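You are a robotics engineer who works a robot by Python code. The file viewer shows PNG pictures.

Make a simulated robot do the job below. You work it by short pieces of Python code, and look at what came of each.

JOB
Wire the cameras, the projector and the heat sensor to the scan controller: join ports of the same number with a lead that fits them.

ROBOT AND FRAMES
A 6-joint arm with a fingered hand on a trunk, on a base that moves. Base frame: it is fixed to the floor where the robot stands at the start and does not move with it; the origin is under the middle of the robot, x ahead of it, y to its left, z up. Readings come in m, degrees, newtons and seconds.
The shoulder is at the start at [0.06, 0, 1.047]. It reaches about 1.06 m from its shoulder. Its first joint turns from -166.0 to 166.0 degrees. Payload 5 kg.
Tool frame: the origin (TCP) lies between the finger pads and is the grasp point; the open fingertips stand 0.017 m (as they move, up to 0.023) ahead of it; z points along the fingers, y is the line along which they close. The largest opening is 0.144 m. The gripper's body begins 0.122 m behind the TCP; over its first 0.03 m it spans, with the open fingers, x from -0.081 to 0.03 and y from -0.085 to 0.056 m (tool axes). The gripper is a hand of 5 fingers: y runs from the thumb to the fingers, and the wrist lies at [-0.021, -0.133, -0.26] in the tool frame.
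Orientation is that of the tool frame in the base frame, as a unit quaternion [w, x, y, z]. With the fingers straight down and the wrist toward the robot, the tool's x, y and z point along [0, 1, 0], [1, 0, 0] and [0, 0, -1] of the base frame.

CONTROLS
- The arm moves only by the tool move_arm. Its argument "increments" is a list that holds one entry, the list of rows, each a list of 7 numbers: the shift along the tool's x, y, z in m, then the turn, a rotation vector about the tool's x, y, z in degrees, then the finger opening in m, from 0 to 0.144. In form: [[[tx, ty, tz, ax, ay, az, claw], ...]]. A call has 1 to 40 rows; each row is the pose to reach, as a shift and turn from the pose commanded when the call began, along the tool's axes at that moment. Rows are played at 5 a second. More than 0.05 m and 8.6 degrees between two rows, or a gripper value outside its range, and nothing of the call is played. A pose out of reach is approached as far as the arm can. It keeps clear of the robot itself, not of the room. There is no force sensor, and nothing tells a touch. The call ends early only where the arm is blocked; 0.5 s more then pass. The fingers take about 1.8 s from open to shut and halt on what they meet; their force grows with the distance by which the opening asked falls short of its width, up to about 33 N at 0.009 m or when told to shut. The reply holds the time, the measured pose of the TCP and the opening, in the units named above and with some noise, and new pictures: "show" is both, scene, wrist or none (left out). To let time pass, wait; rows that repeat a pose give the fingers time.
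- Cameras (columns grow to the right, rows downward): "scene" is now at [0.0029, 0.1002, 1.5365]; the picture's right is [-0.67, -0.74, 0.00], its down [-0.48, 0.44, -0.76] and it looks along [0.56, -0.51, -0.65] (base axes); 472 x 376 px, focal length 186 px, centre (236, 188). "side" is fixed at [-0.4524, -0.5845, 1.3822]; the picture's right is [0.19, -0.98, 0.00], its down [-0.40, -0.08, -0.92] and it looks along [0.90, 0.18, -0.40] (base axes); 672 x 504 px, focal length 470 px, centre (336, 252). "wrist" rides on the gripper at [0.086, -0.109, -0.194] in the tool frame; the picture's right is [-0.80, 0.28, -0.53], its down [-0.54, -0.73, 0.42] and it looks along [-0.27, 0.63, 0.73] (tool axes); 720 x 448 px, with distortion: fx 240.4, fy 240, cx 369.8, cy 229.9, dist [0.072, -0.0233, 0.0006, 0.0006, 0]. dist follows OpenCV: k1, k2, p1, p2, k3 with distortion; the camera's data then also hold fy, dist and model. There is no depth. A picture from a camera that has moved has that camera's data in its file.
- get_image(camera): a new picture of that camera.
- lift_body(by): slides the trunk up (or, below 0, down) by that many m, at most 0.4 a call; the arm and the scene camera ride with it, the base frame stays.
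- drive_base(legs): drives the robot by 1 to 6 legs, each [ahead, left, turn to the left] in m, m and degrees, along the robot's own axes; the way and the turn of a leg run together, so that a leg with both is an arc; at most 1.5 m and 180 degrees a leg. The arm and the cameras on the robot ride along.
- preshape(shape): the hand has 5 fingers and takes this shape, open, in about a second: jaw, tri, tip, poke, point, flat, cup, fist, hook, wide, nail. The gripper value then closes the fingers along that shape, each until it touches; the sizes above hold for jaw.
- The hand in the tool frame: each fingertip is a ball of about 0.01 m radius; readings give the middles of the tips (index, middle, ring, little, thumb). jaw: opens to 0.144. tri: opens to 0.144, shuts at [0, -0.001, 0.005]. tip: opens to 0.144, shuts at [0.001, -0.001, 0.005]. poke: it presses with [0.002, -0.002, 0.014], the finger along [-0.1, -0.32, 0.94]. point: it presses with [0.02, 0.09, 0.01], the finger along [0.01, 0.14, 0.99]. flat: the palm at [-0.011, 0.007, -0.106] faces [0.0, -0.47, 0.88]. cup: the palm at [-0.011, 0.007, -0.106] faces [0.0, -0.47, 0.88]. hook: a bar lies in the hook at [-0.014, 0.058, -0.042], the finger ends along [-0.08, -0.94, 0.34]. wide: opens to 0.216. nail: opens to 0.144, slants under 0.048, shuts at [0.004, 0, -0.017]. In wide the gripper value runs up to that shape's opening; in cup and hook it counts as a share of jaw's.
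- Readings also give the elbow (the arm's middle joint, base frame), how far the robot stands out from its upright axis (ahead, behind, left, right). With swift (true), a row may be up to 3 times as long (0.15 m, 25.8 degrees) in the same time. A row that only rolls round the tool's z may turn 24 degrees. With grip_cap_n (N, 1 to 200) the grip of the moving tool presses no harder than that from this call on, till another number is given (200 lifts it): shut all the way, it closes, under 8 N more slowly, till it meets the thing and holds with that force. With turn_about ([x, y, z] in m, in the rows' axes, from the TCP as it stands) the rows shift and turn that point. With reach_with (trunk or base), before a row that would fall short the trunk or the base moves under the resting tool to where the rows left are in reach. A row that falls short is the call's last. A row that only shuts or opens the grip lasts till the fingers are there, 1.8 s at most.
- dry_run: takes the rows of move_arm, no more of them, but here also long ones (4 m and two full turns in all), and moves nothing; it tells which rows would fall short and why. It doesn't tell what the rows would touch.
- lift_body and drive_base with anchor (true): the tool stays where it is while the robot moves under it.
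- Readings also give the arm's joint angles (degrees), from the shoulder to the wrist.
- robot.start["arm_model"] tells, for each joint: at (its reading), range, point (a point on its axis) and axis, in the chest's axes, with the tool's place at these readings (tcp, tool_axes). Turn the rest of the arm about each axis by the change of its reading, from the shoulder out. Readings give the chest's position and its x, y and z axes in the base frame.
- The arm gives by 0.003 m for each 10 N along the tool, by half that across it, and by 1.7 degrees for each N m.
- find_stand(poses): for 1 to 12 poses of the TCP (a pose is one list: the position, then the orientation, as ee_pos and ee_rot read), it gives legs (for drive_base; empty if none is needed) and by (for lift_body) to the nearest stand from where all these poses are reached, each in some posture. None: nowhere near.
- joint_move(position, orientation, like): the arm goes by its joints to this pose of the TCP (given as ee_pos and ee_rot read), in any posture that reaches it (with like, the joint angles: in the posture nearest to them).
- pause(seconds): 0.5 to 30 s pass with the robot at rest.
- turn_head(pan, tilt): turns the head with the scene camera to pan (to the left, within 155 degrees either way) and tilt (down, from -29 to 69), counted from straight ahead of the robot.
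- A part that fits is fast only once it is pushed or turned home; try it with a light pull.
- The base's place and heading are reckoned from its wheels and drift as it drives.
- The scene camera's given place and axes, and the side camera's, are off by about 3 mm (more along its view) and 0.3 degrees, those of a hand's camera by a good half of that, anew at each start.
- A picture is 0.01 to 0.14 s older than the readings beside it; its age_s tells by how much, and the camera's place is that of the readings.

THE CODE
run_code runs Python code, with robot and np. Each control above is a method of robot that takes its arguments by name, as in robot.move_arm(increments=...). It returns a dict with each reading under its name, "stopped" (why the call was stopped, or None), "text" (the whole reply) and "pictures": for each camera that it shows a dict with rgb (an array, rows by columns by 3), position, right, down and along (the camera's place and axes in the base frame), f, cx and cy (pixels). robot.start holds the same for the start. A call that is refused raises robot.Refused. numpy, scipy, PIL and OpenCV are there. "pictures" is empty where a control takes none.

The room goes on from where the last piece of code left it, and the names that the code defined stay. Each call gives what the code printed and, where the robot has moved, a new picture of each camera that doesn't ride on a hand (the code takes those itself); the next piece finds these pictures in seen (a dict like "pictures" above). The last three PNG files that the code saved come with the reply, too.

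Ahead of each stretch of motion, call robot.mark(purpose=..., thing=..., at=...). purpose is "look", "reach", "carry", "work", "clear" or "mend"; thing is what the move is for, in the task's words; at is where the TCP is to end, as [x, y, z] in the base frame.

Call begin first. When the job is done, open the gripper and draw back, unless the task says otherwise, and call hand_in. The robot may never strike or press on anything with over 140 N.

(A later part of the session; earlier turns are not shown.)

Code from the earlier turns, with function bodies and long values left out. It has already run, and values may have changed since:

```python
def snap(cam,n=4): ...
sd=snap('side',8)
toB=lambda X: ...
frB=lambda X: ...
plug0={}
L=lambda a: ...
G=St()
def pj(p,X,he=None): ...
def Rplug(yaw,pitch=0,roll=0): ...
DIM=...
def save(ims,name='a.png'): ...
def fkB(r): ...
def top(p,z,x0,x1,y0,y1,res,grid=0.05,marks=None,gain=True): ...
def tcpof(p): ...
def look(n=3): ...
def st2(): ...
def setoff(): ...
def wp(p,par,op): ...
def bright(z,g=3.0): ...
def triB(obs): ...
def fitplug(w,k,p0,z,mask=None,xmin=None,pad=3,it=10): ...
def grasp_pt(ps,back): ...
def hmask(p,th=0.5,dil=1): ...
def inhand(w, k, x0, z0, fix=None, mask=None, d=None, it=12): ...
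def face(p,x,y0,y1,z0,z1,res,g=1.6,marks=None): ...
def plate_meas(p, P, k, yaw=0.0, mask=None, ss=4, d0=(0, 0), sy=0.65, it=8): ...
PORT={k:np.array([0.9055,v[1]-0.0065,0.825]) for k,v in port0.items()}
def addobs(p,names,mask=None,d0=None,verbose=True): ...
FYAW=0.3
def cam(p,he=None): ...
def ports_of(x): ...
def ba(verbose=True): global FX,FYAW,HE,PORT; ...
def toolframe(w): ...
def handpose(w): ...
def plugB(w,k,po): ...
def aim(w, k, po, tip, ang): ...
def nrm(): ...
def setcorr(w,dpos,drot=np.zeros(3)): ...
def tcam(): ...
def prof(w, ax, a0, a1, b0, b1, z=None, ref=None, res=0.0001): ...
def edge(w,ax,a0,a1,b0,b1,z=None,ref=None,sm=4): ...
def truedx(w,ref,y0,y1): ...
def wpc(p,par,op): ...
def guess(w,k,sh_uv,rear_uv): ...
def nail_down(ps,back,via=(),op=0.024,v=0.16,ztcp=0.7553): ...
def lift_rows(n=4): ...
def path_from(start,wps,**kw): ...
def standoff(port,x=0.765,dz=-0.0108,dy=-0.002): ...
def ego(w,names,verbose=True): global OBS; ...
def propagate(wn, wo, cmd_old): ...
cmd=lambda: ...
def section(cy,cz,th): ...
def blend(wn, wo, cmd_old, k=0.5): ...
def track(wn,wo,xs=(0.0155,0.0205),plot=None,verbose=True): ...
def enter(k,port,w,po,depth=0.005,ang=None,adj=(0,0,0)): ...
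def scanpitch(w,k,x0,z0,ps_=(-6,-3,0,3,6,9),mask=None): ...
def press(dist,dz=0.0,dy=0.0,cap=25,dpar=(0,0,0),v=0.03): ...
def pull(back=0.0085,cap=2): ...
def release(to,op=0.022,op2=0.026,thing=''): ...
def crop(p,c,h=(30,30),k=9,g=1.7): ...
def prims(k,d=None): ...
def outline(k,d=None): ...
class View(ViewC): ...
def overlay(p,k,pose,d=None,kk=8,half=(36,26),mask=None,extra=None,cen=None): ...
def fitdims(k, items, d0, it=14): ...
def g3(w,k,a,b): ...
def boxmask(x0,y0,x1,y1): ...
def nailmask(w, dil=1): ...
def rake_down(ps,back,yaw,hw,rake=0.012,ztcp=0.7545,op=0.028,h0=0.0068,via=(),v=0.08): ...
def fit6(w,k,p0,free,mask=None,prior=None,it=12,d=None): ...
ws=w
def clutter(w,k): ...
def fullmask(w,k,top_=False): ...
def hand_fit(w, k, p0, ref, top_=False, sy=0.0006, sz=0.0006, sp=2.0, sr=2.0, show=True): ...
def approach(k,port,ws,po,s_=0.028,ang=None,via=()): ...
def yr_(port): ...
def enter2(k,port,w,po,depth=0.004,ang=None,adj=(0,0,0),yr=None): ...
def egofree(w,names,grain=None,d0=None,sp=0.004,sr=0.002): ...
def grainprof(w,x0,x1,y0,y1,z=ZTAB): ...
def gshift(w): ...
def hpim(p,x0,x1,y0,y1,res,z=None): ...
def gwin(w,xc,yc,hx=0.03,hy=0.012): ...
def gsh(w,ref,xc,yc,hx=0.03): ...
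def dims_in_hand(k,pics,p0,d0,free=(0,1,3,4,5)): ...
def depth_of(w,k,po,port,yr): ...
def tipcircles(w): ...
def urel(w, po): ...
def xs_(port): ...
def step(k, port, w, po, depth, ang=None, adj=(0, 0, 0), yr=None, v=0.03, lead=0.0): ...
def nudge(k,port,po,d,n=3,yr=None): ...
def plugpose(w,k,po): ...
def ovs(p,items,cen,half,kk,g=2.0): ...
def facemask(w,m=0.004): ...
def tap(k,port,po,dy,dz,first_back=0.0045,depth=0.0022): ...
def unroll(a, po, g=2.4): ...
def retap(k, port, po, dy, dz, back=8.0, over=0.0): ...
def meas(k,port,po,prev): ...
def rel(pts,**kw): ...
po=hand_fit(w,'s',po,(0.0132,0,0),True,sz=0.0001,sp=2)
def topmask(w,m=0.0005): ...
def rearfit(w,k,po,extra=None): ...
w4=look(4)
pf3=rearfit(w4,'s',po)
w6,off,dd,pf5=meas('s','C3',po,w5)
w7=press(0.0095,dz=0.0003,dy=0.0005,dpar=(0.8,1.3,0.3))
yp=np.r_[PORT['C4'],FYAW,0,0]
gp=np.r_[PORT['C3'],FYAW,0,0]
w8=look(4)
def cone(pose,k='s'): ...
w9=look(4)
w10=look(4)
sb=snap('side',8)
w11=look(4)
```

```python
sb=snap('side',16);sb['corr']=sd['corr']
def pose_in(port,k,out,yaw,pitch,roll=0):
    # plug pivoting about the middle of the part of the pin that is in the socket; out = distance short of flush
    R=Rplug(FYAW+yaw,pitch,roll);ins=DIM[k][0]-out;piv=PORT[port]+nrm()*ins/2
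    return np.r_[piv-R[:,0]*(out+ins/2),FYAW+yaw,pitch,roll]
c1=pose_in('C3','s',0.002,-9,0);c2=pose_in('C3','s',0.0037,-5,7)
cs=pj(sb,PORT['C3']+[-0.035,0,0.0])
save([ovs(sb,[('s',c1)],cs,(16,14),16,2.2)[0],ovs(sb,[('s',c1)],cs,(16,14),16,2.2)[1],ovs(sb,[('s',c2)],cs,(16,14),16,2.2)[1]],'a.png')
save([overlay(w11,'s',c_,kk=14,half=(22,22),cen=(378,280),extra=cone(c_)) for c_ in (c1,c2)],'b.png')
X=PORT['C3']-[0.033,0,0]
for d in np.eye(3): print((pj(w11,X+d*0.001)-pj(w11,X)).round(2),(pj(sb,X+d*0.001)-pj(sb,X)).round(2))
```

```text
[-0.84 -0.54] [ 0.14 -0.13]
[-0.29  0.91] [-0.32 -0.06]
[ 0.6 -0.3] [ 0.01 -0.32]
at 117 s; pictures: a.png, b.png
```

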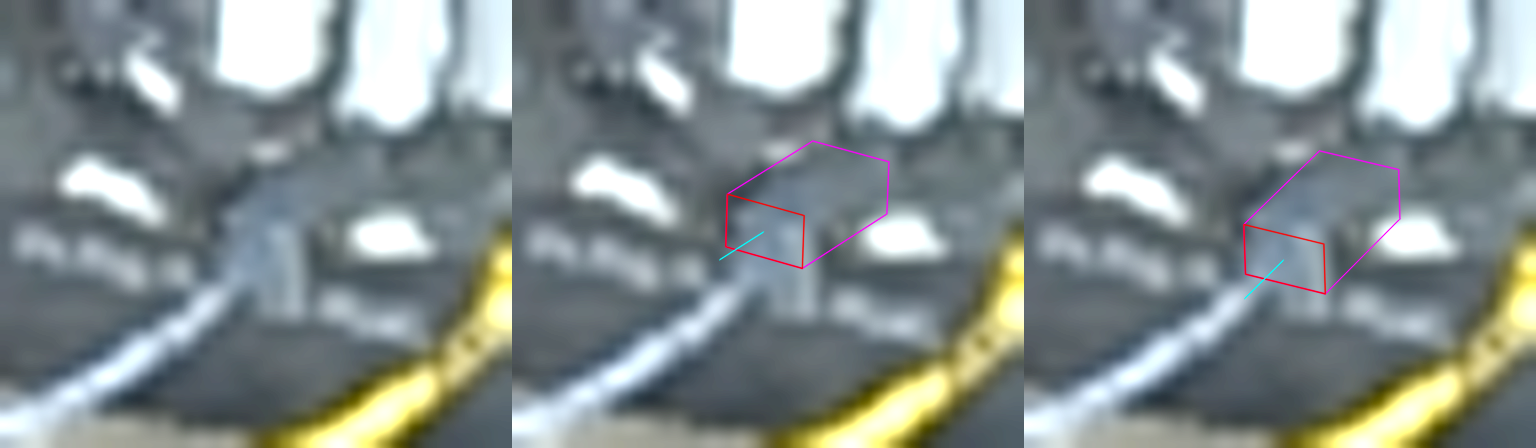

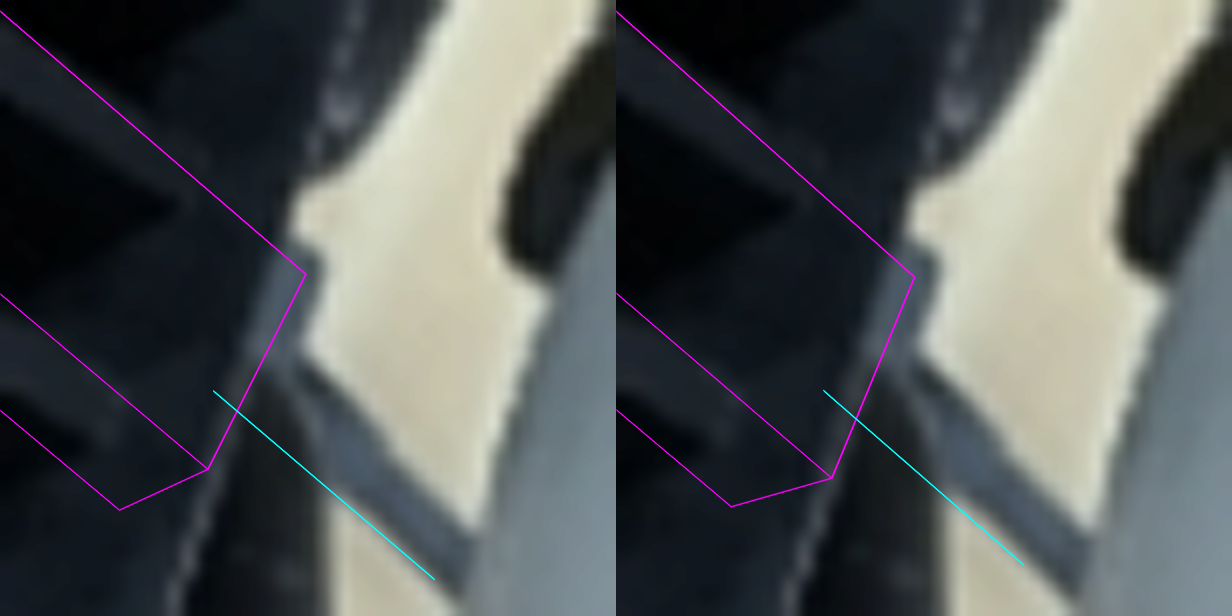

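```python
cs=pj(sb,PORT['C3']+[-0.035,0,0.0])
c3=pose_in('C3','s',0.008,0,15)
save([ovs(sd,[],cs,(16,14),16,2.2)[0],ovs(sb,[],cs,(16,14),16,2.2)[0],ovs(sb,[('s',c3)],cs,(16,14),16,2.2)[1]],'a.png')
p4=plugpose(w4,'s',pf3)
save([overlay(w4,'s',p4,kk=14,half=(22,22),cen=(378,280),extra=cone(p4)),overlay(w11,'s',c3,kk=14,half=(22,22),cen=(378,280),extra=cone(c3))],'b.png')
save([overlay(toolframe(G.pics[58]),'s',po,kk=10,half=(40,30),cen=(365,275),extra=cone(po))],'c.png')
```

```text
at 117 s; pictures: a.png, b.png, c.png
```

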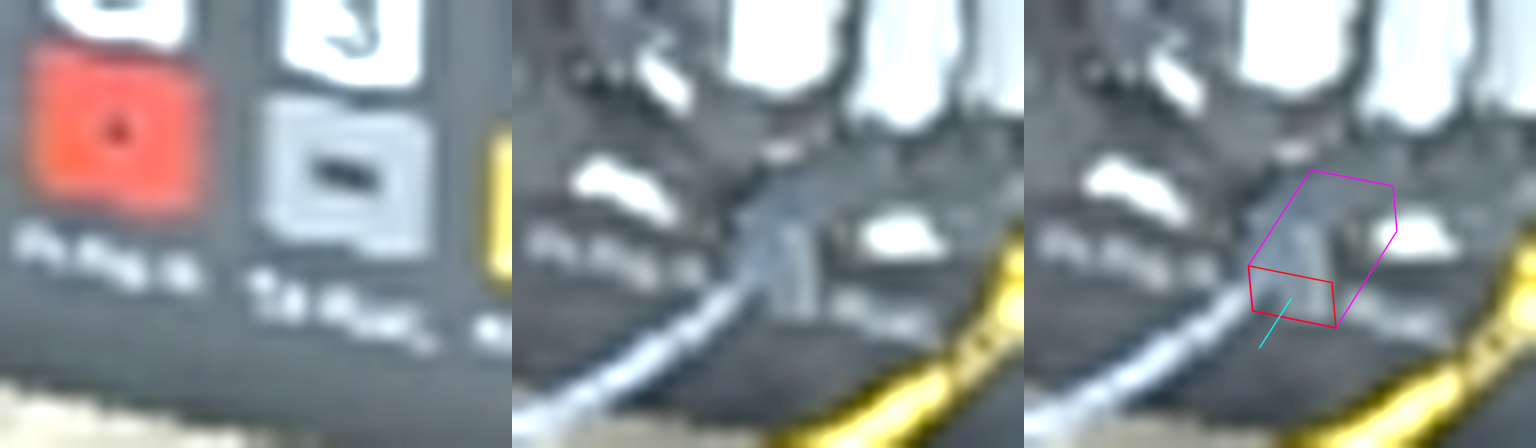

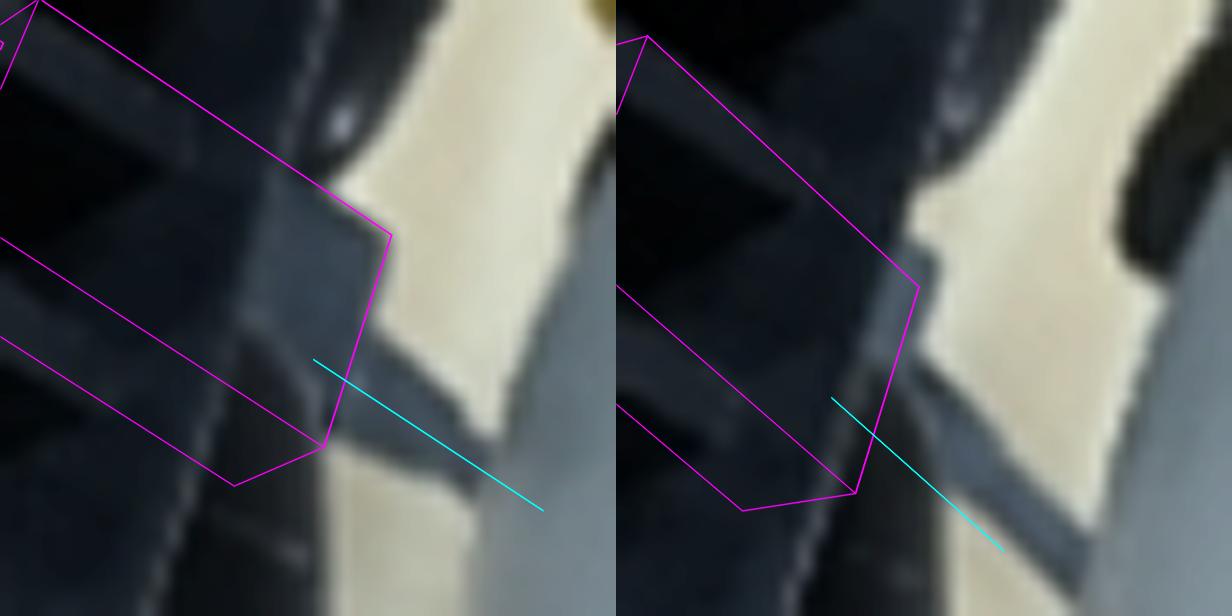

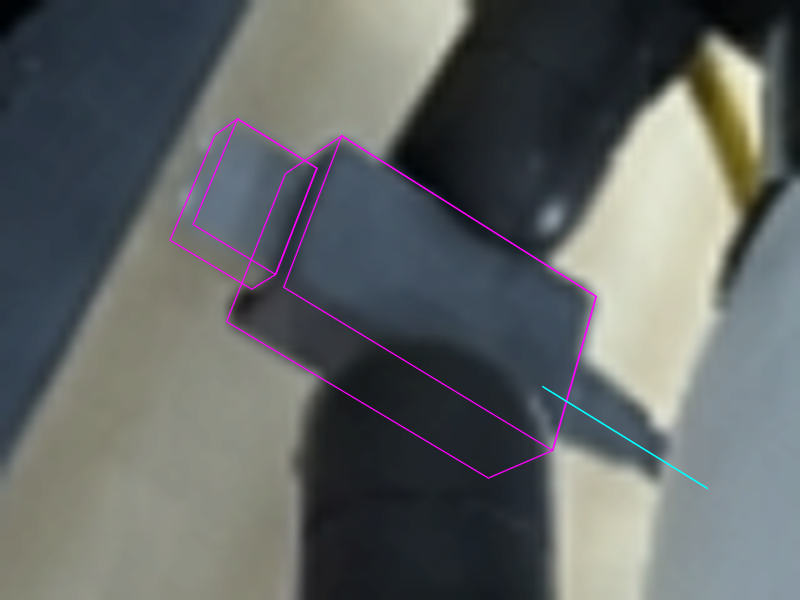

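```python
robot.mark(purpose='work',thing='grey lead into controller port 3',at=L(frB(G.cp+[0.008,0,0.001])))
rel([(0,0,0),(0.3,0,0.5),(0.8,0,1.5)],grip_cap_n=12)
w12=look(4);st2();w12['corr']=w11['corr'].copy();track(w12,ws,xs=xs_('C3'));print(handpose(w12)[0]*1000,depth_of(w12,'s',pf5,'C3',yr_('C3')))
save([overlay(p_,'s',gp,kk=12,half=(22,22),cen=(382,280),extra=cone(gp)) for p_ in (w10,w11,w12)],'b.png')
sb2=snap('side',16);sb2['corr']=sd['corr'];c2=pose_in('C3','s',0.0045,0,0)
save([ovs(sb,[],cs,(16,14),16,2.2)[0]]+ovs(sb2,[('s',c2)],cs,(16,14),16,2.2),'a.png')
```

```text
t 118.0 tcp [ 0.8785 -0.2186  0.8113] [ 0.66 -0.49 -1.36] dev mm [ 0.8 -0.7 -1.3] [-0.16 -0.01  0.13] open 0.009 tips [  5.2  14.5 -15.3   2.  -18.6 -17.8]
track n 27 dy,dz mm [-0.41  0.61] roll -0.038 last [-0.   -0.    0.01] tip sig mm [0.25 0.17] rms deg 0.035 angles [19. 65.]
[ 880.0553 -218.9922  811.5839] (0.91, -0.03)
at 118 s; pictures: scene, side, b.png, a.png
```

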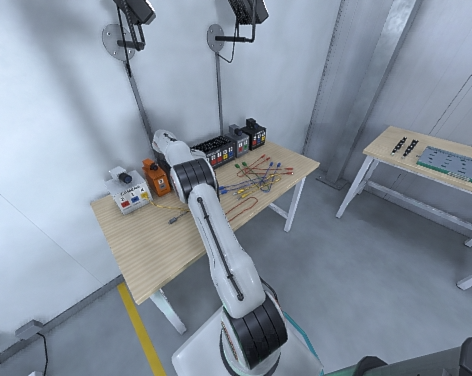

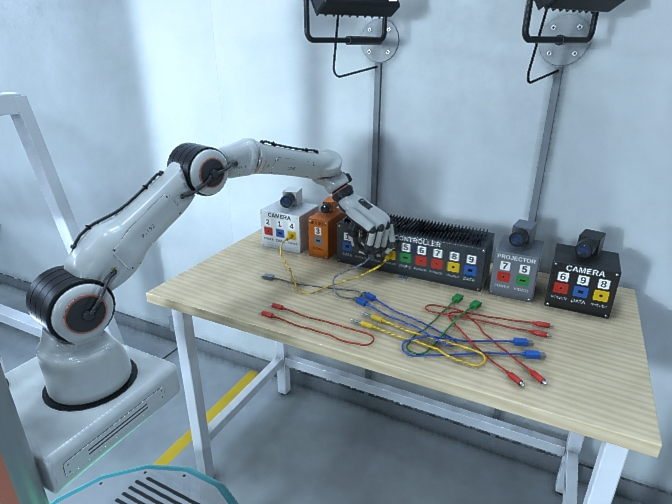

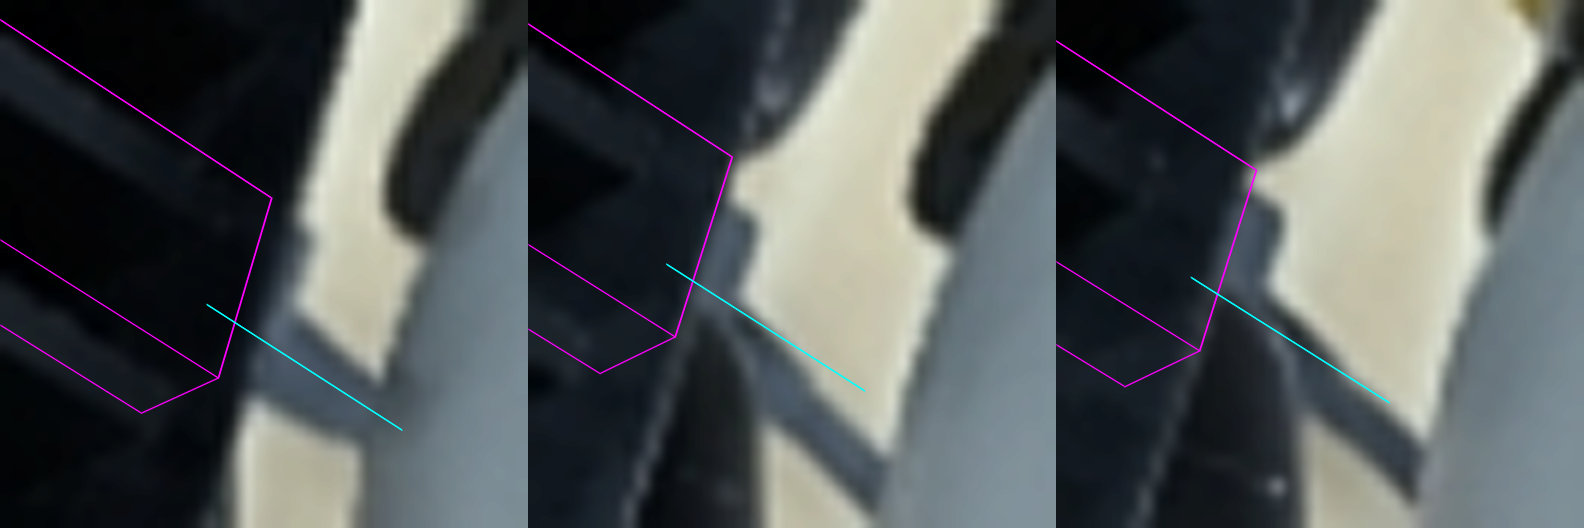

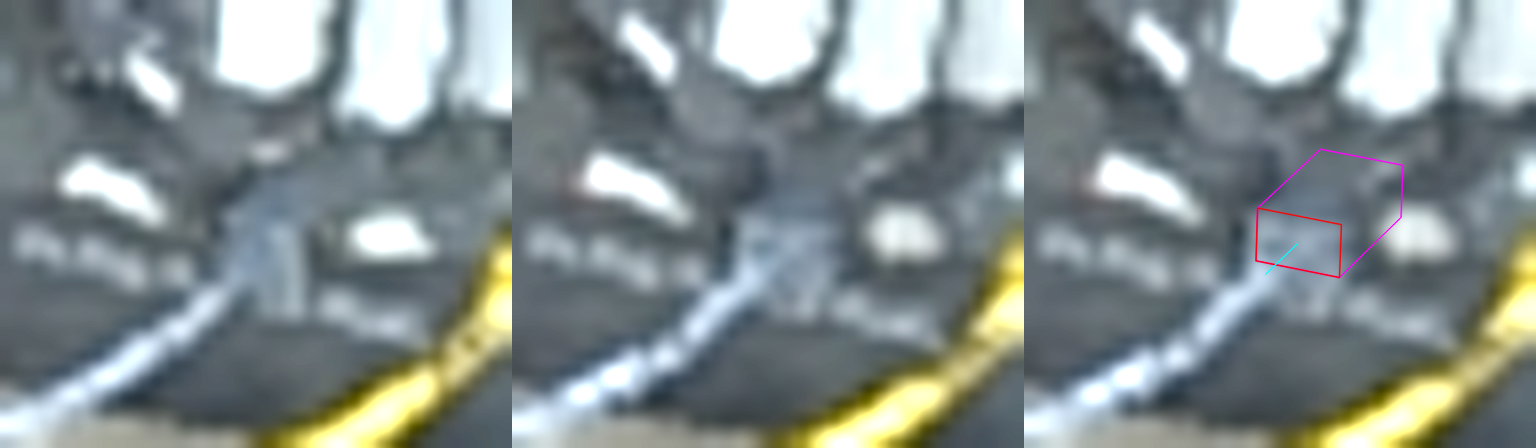

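```python
rel([(1.5,0.2,0.3),(3.5,0.4,0.3),(5.5,0.6,0.3)],grip_cap_n=18)
w13=look(4);st2();w13['corr']=w12['corr'].copy();track(w13,ws,xs=xs_('C3'));print(handpose(w13)[0]*1000,depth_of(w13,'s',pf5,'C3',yr_('C3')))
save([overlay(p_,'s',gp,kk=12,half=(22,22),cen=(382,280),extra=cone(gp)) for p_ in (w10,w12,w13)],'b.png')
sb3=snap('side',16);sb3['corr']=sd['corr']
save([ovs(sb2,[],cs,(16,14),16,2.2)[0]]+ovs(sb3,[('s',gp)],cs,(16,14),16,2.2),'a.png')
```

```text
t 119.0 tcp [ 0.8819 -0.2203  0.8119] [ 0.45 -0.42 -1.32] dev mm [-1.3 -3.  -1. ] [-0.37  0.06  0.17] open 0.008 tips [  3.9  13.6 -15.3  -0.2 -17.1 -17.2]
track n 26 dy,dz mm [ 1.34 -0.38] roll 0.03 last [ 0.05  0.02 -0.05] tip sig mm [0.25 0.17] rms deg 0.045 angles [19. 65.]
[ 883.452  -219.2072  811.7619] (4.25, -0.08)
at 119 s; pictures: scene, side, b.png, a.png
```

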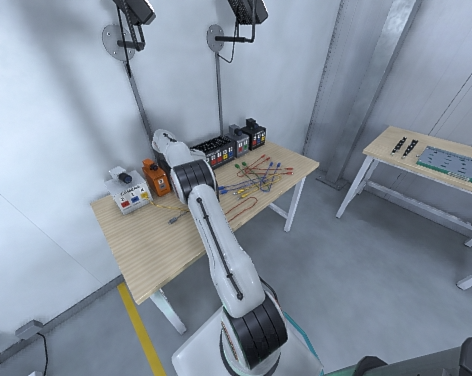

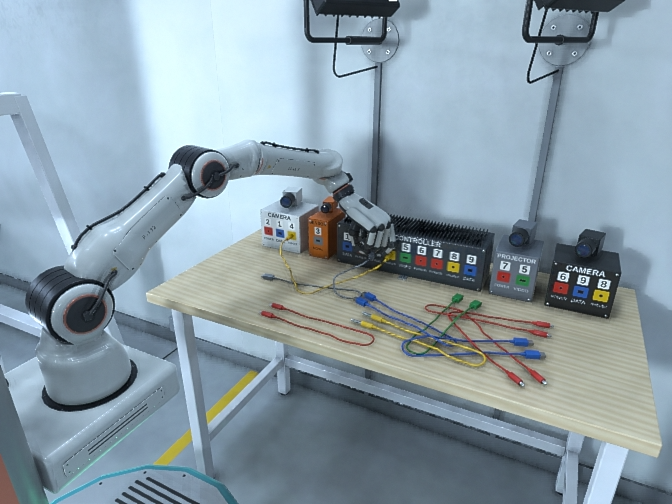

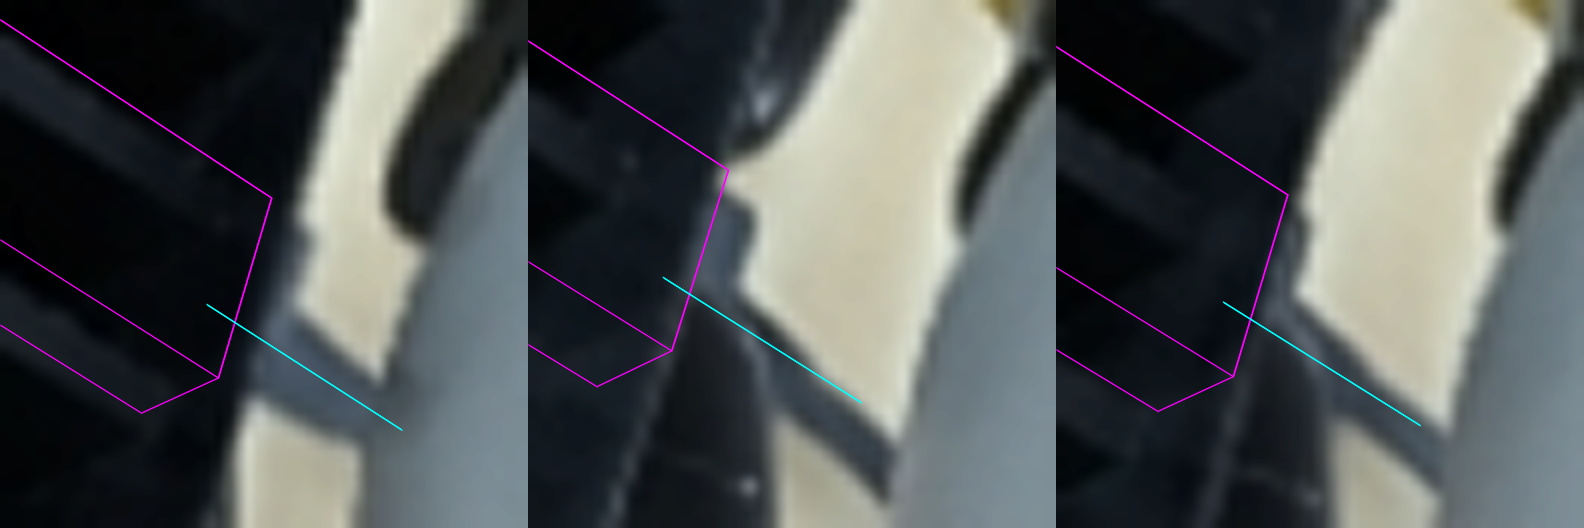

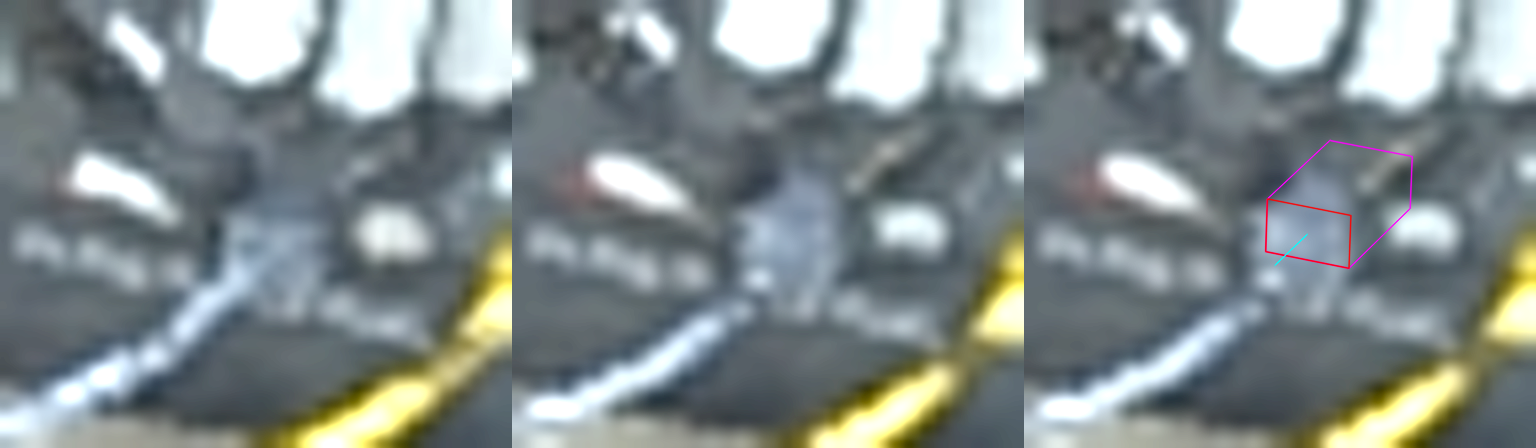

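```python
rel([(1.5,0.3,0.2),(3.0,0.6,0.3),(4.5,0.9,0.3)],grip_cap_n=25)
w14=look(4);st2();w14['corr']=w13['corr'].copy();track(w14,ws,xs=xs_('C3'));print(handpose(w14)[0]*1000,depth_of(w14,'s',pf5,'C3',yr_('C3')))
save([overlay(p_,'s',gp,kk=12,half=(22,22),cen=(382,280),extra=cone(gp)) for p_ in (w12,w13,w14)],'b.png')
sb4=snap('side',16);sb4['corr']=sd['corr']
save([ovs(sb3,[],cs,(16,14),16,2.2)[0]]+ovs(sb4,[('s',gp)],cs,(16,14),16,2.2),'a.png')
```

```text
t 120.1 tcp [ 0.8814 -0.2214  0.8117] [-1.83  1.2  -1.28] dev mm [-6.2 -5.  -1.5] [-2.66  1.68  0.21] open 0.0078 tips [ 12.1  12.8 -15.3   3.  -16.2 -18.1]
track n 29 dy,dz mm [-0.94  0.39] roll 0.002 last [-0. -0. -0.] tip sig mm [0.22 0.16] rms deg 0.042 angles [19. 65.]
[ 883.0493 -221.3298  812.011 ] (3.58, -0.03)
at 120 s; pictures: scene, side, b.png, a.png
```

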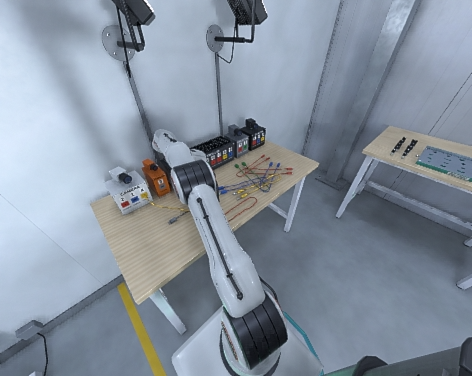

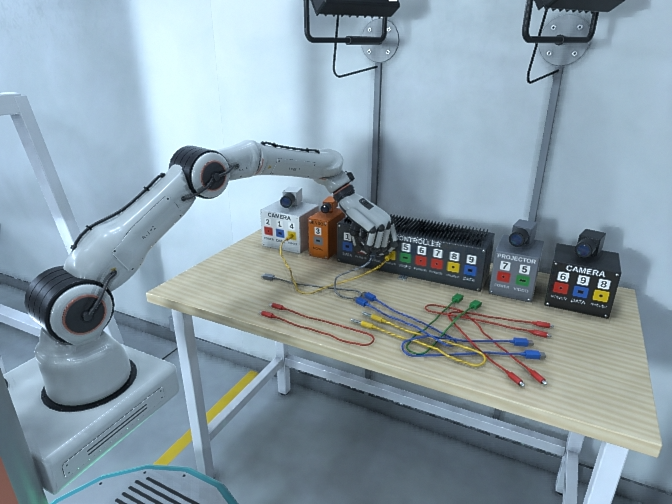

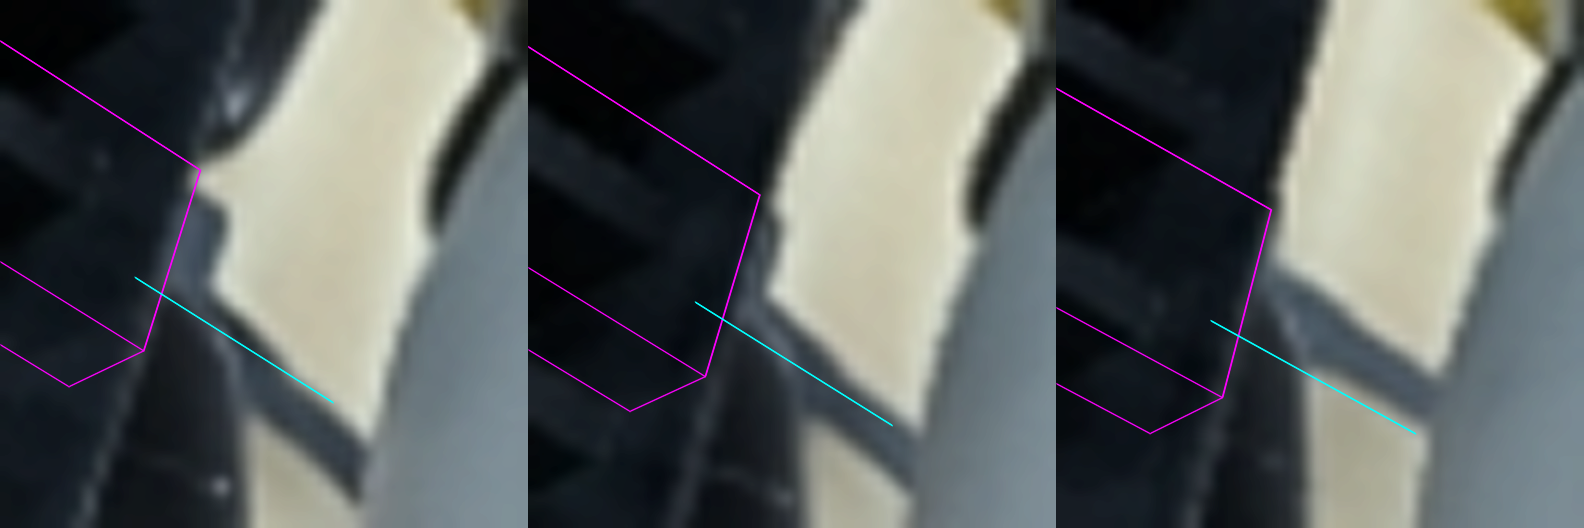

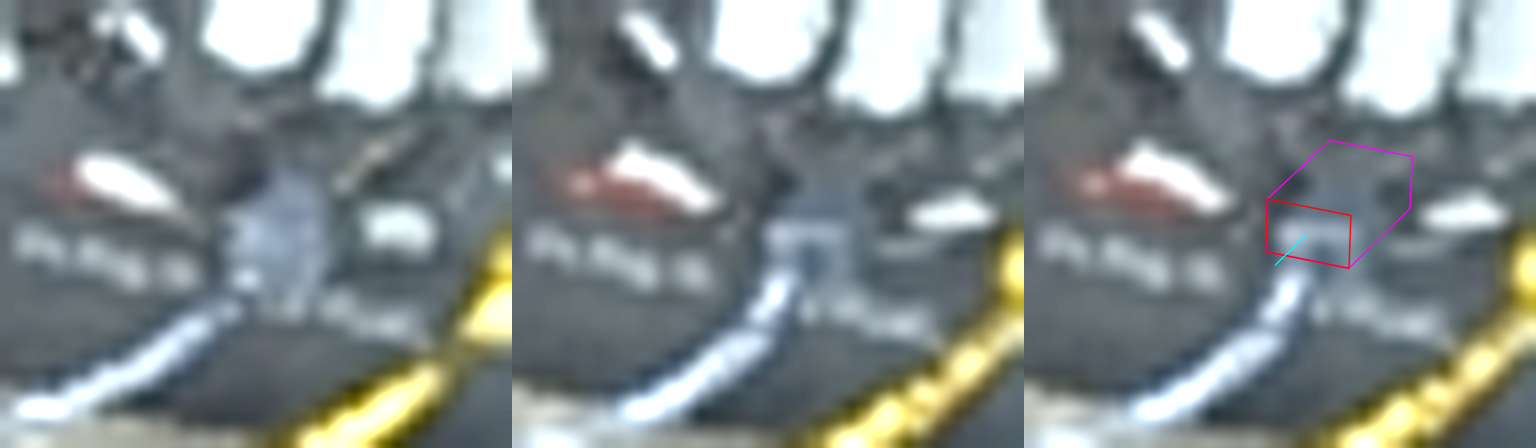

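```python
rel([(-0.3,1.5,0.7),(-0.6,3.0,1.4),(-1.0,4.0,1.8)])
w15_=look(4);st2();w15_['corr']=w14['corr'].copy();track(w15_,ws,xs=xs_('C3'));print(handpose(w15_)[0]*1000,depth_of(w15_,'s',pf5,'C3',yr_('C3')))
save([overlay(p_,'s',gp,kk=12,half=(22,22),cen=(382,280),extra=cone(gp)) for p_ in (w13,w14,w15_)],'b.png')
sb5=snap('side',16);sb5['corr']=sd['corr']
save([ovs(sb4,[],cs,(16,14),16,2.2)[0]]+ovs(sb5,[('s',gp)],cs,(16,14),16,2.2),'a.png')
```

```text
t 121.2 tcp [ 0.884  -0.2182  0.8132] [-0.36  0.22 -1.29] dev mm [-2.7 -5.8 -1.8] [-1.18  0.7   0.19] open 0.0077 tips [  8.4  14.3 -15.2   2.6 -15.6 -18.3]
track n 27 dy,dz mm [-0.38 -0.42] roll 0.017 last [0.01 0.02 0.04] tip sig mm [0.23 0.16] rms deg 0.039 angles [19. 65.]
[ 885.6253 -218.4479  813.0026] (6.94, 0.56)
at 121 s; pictures: scene, side, b.png, a.png
```

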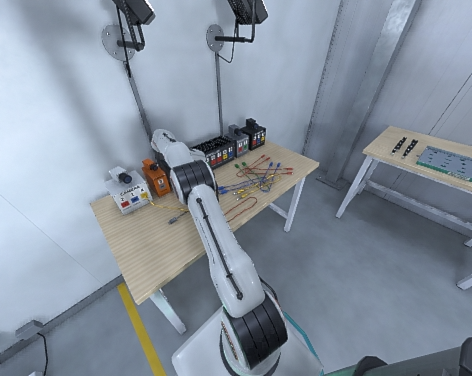

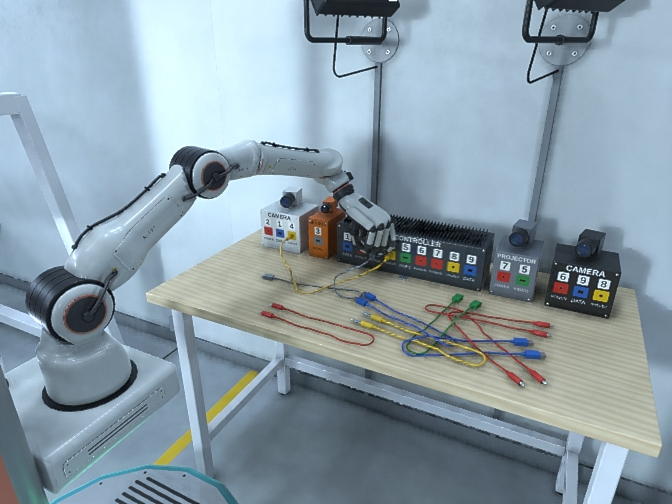

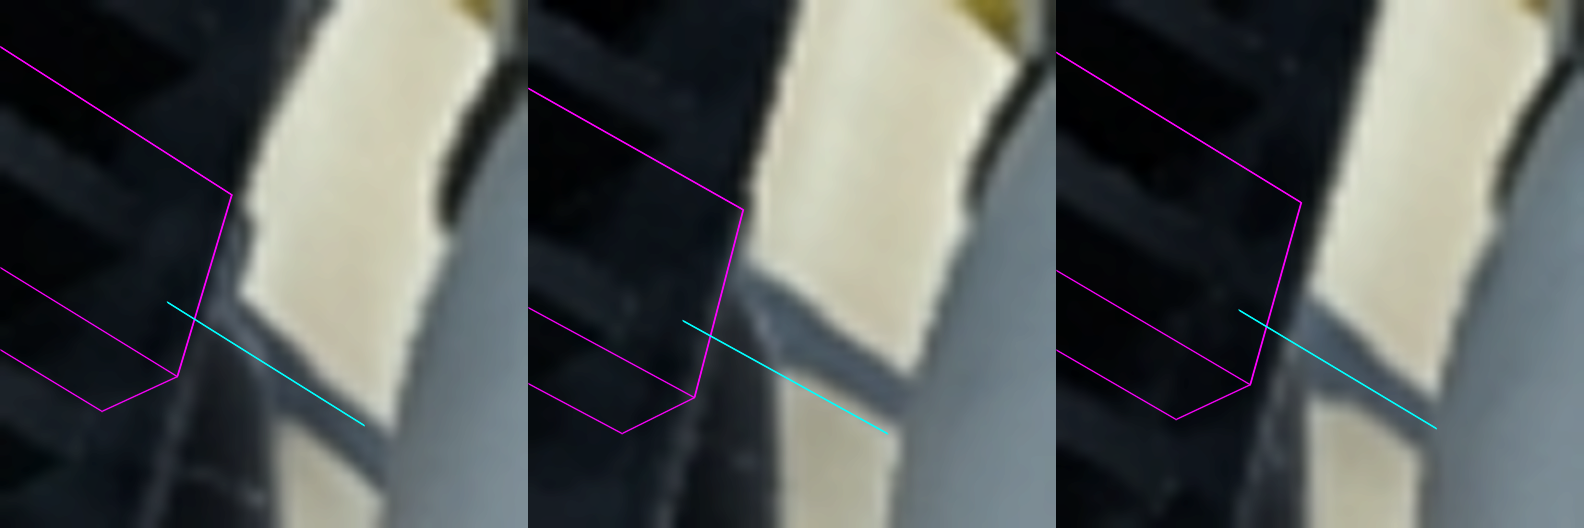

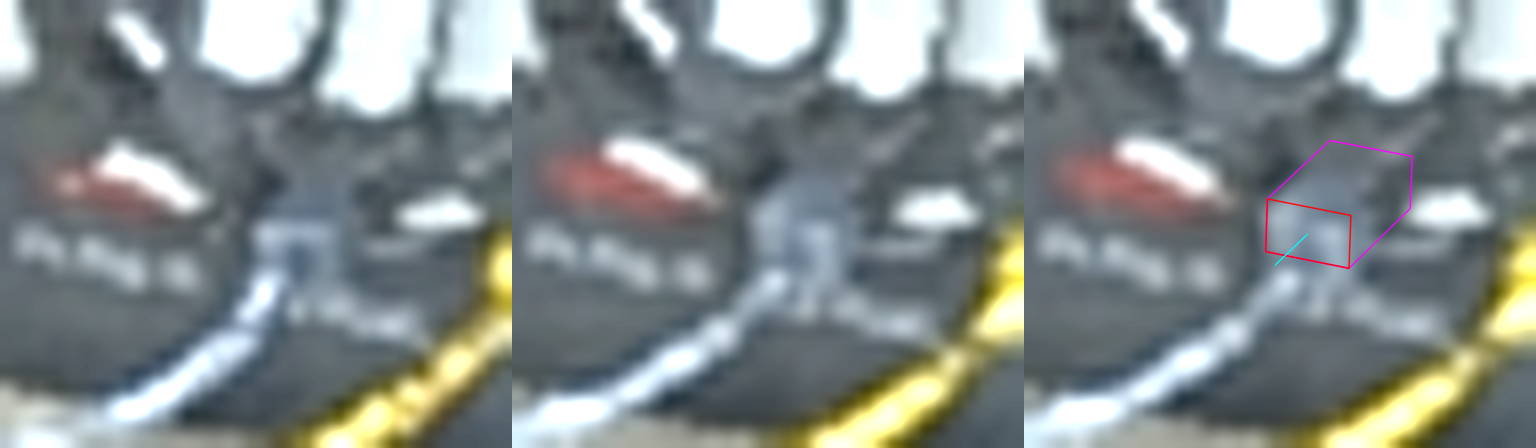

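```python
rel([(-2.0,-1.5,0),(-3.2,-3.0,-0.3)],grip_cap_n=12)
rel([(-0.5,-1.5,-0.5),(-2.5,-2.2,-0.7),(-4.5,-2.2,-0.7),(-6.0,-2.2,-0.7)],grip_cap_n=2)
w16=look(4);st2();w16['corr']=w15_['corr'].copy();track(w16,ws,xs=xs_('C3'));print(handpose(w16)[0]*1000,depth_of(w16,'s',pf5,'C3',yr_('C3')))
save([overlay(p_,'s',gp,kk=12,half=(22,22),cen=(382,280),extra=cone(gp)) for p_ in (w12,w15_,w16)],'b.png')
sb6=snap('side',16);sb6['corr']=sd['corr']
save([ovs(sb5,[],cs,(16,14),16,2.2)[0]]+ovs(sb6,[('s',gp)],cs,(16,14),16,2.2),'a.png')
```

```text
t 123.4 tcp [ 0.88   -0.2167  0.8148] [ 0.82 -0.44 -1.43] dev mm [2.5 0.9 0.8] [-0.01  0.04  0.05] open 0.0098 tips [  4.   14.5 -15.4   1.8 -17.7 -18. ]
track n 26 dy,dz mm [-0.78 -0.62] roll 0.026 last [0.01 0.03 0.07] tip sig mm [0.25 0.17] rms deg 0.043 angles [19. 65.]
[ 881.6604 -217.5956  813.9895] (1.63, -0.89)
at 123 s; pictures: scene, side, b.png, a.png
```

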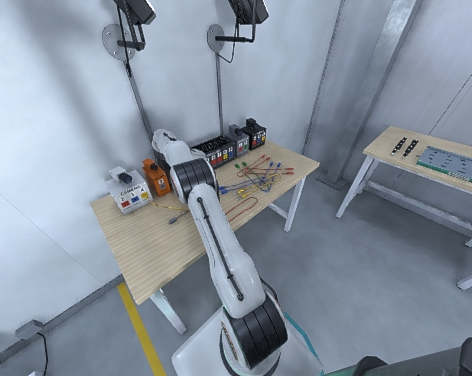

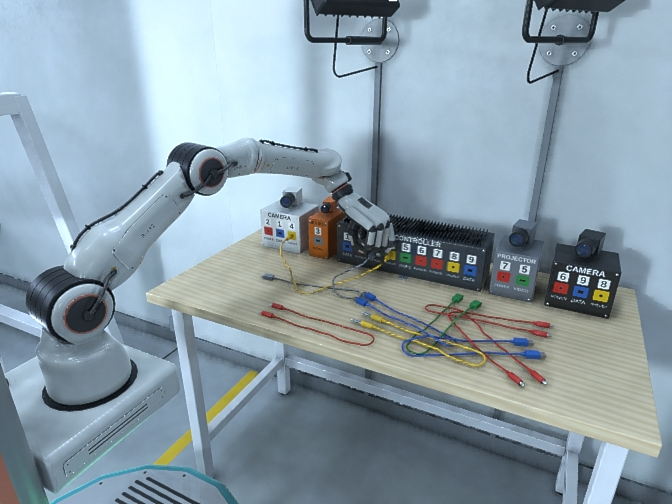

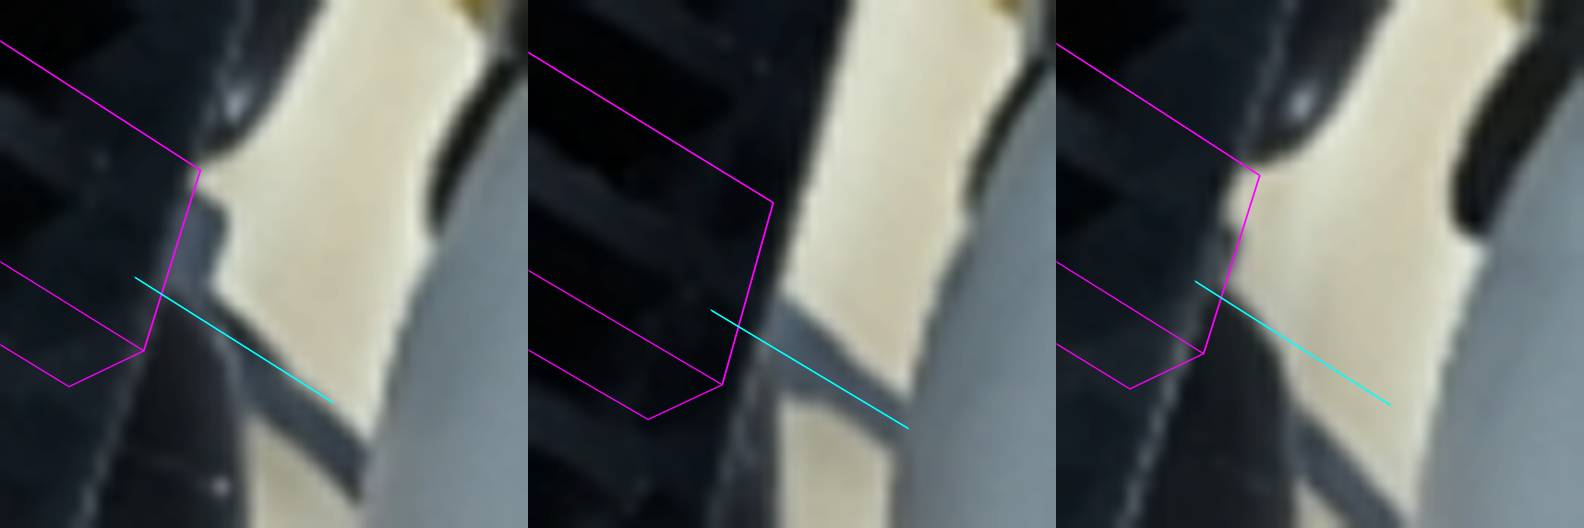

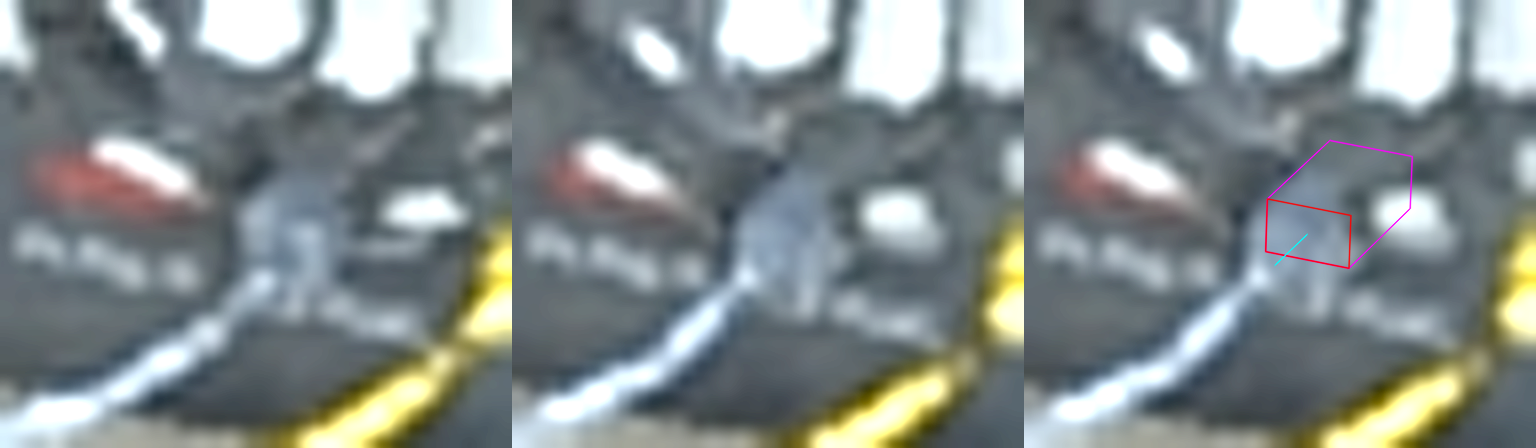

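```python
save([top(sb6,0.767,0.48,0.93,-0.45,0.25,0.0007)],'a.png')
save([top(w16,0.767,0.48,0.93,-0.45,0.25,0.0007)],'b.png')
print(G.r['chest position'],toB(G.r['chest position']),G.q,G.r.get('elbow'))
print(plug0)
```

```text
[0.1297, 0.0511, 0.9466] [0.111  0.0844 0.9466] [ 13.1  50.7   0.   54.4 -63.8  82.6  64.7] [0.4447, -0.1108, 1.1432]
{'gy_a': (array([0.7284, 0.1348]), np.float64(86.30861401354855)), 'gy_b': (array([0.6871, 0.1278]), np.float64(91.84761026599469)), 'y1_a': (array([ 0.8236, -0.1144]), np.float64(-36.304497122575235)), 'y1_b': (array([ 0.7956, -0.1536]), np.float64(-28.178590109959185)), 'r1_a': (array([ 0.587 , -0.0766]), np.float64(83.08877288097527)), 'r1_b': (array([ 0.5436, -0.0759]), np.float64(86.63353933657058)), 'b1_a': (array([ 0.7438, -0.267 ]), np.float64(65.43282867939868)), 'b1_b': (array([ 0.7095, -0.2572]), np.float64(71.56505117707808)), 'y2_a': (array([ 0.6507, -0.3265]), np.float64(77.77487732426438)), 'y2_b': (array([ 0.6122, -0.316 ]), np.float64(83.85337434035345)), 'g_a': (array([ 0.8418, -0.4777]), np.float64(-3.179830119864388)), 'g_b': (array([ 0.8285, -0.5274]), np.float64(-8.130102354155616)), 'r2_a': (array([ 0.8047, -0.6905]), np.float64(-81.86989764584388)), 'r2_b': (array([ 0.7592, -0.6884]), np.float64(-86.72951207681653)), 'b2_a': (array([ 0.7053, -0.6541]), np.float64(-66.6147789427863)), 'b2_b': (array([ 0.6668, -0.6814]), np.float64(-69.77514056883204)), 'r3_a': (array([ 0.5919, -0.6989]), np.float64(-136.0809241866611)), 'r3_b': (array([ 0.566 , -0.6604]), np.float64(-133.8766972859247))}
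at 123 s; pictures: a.png, b.png
```

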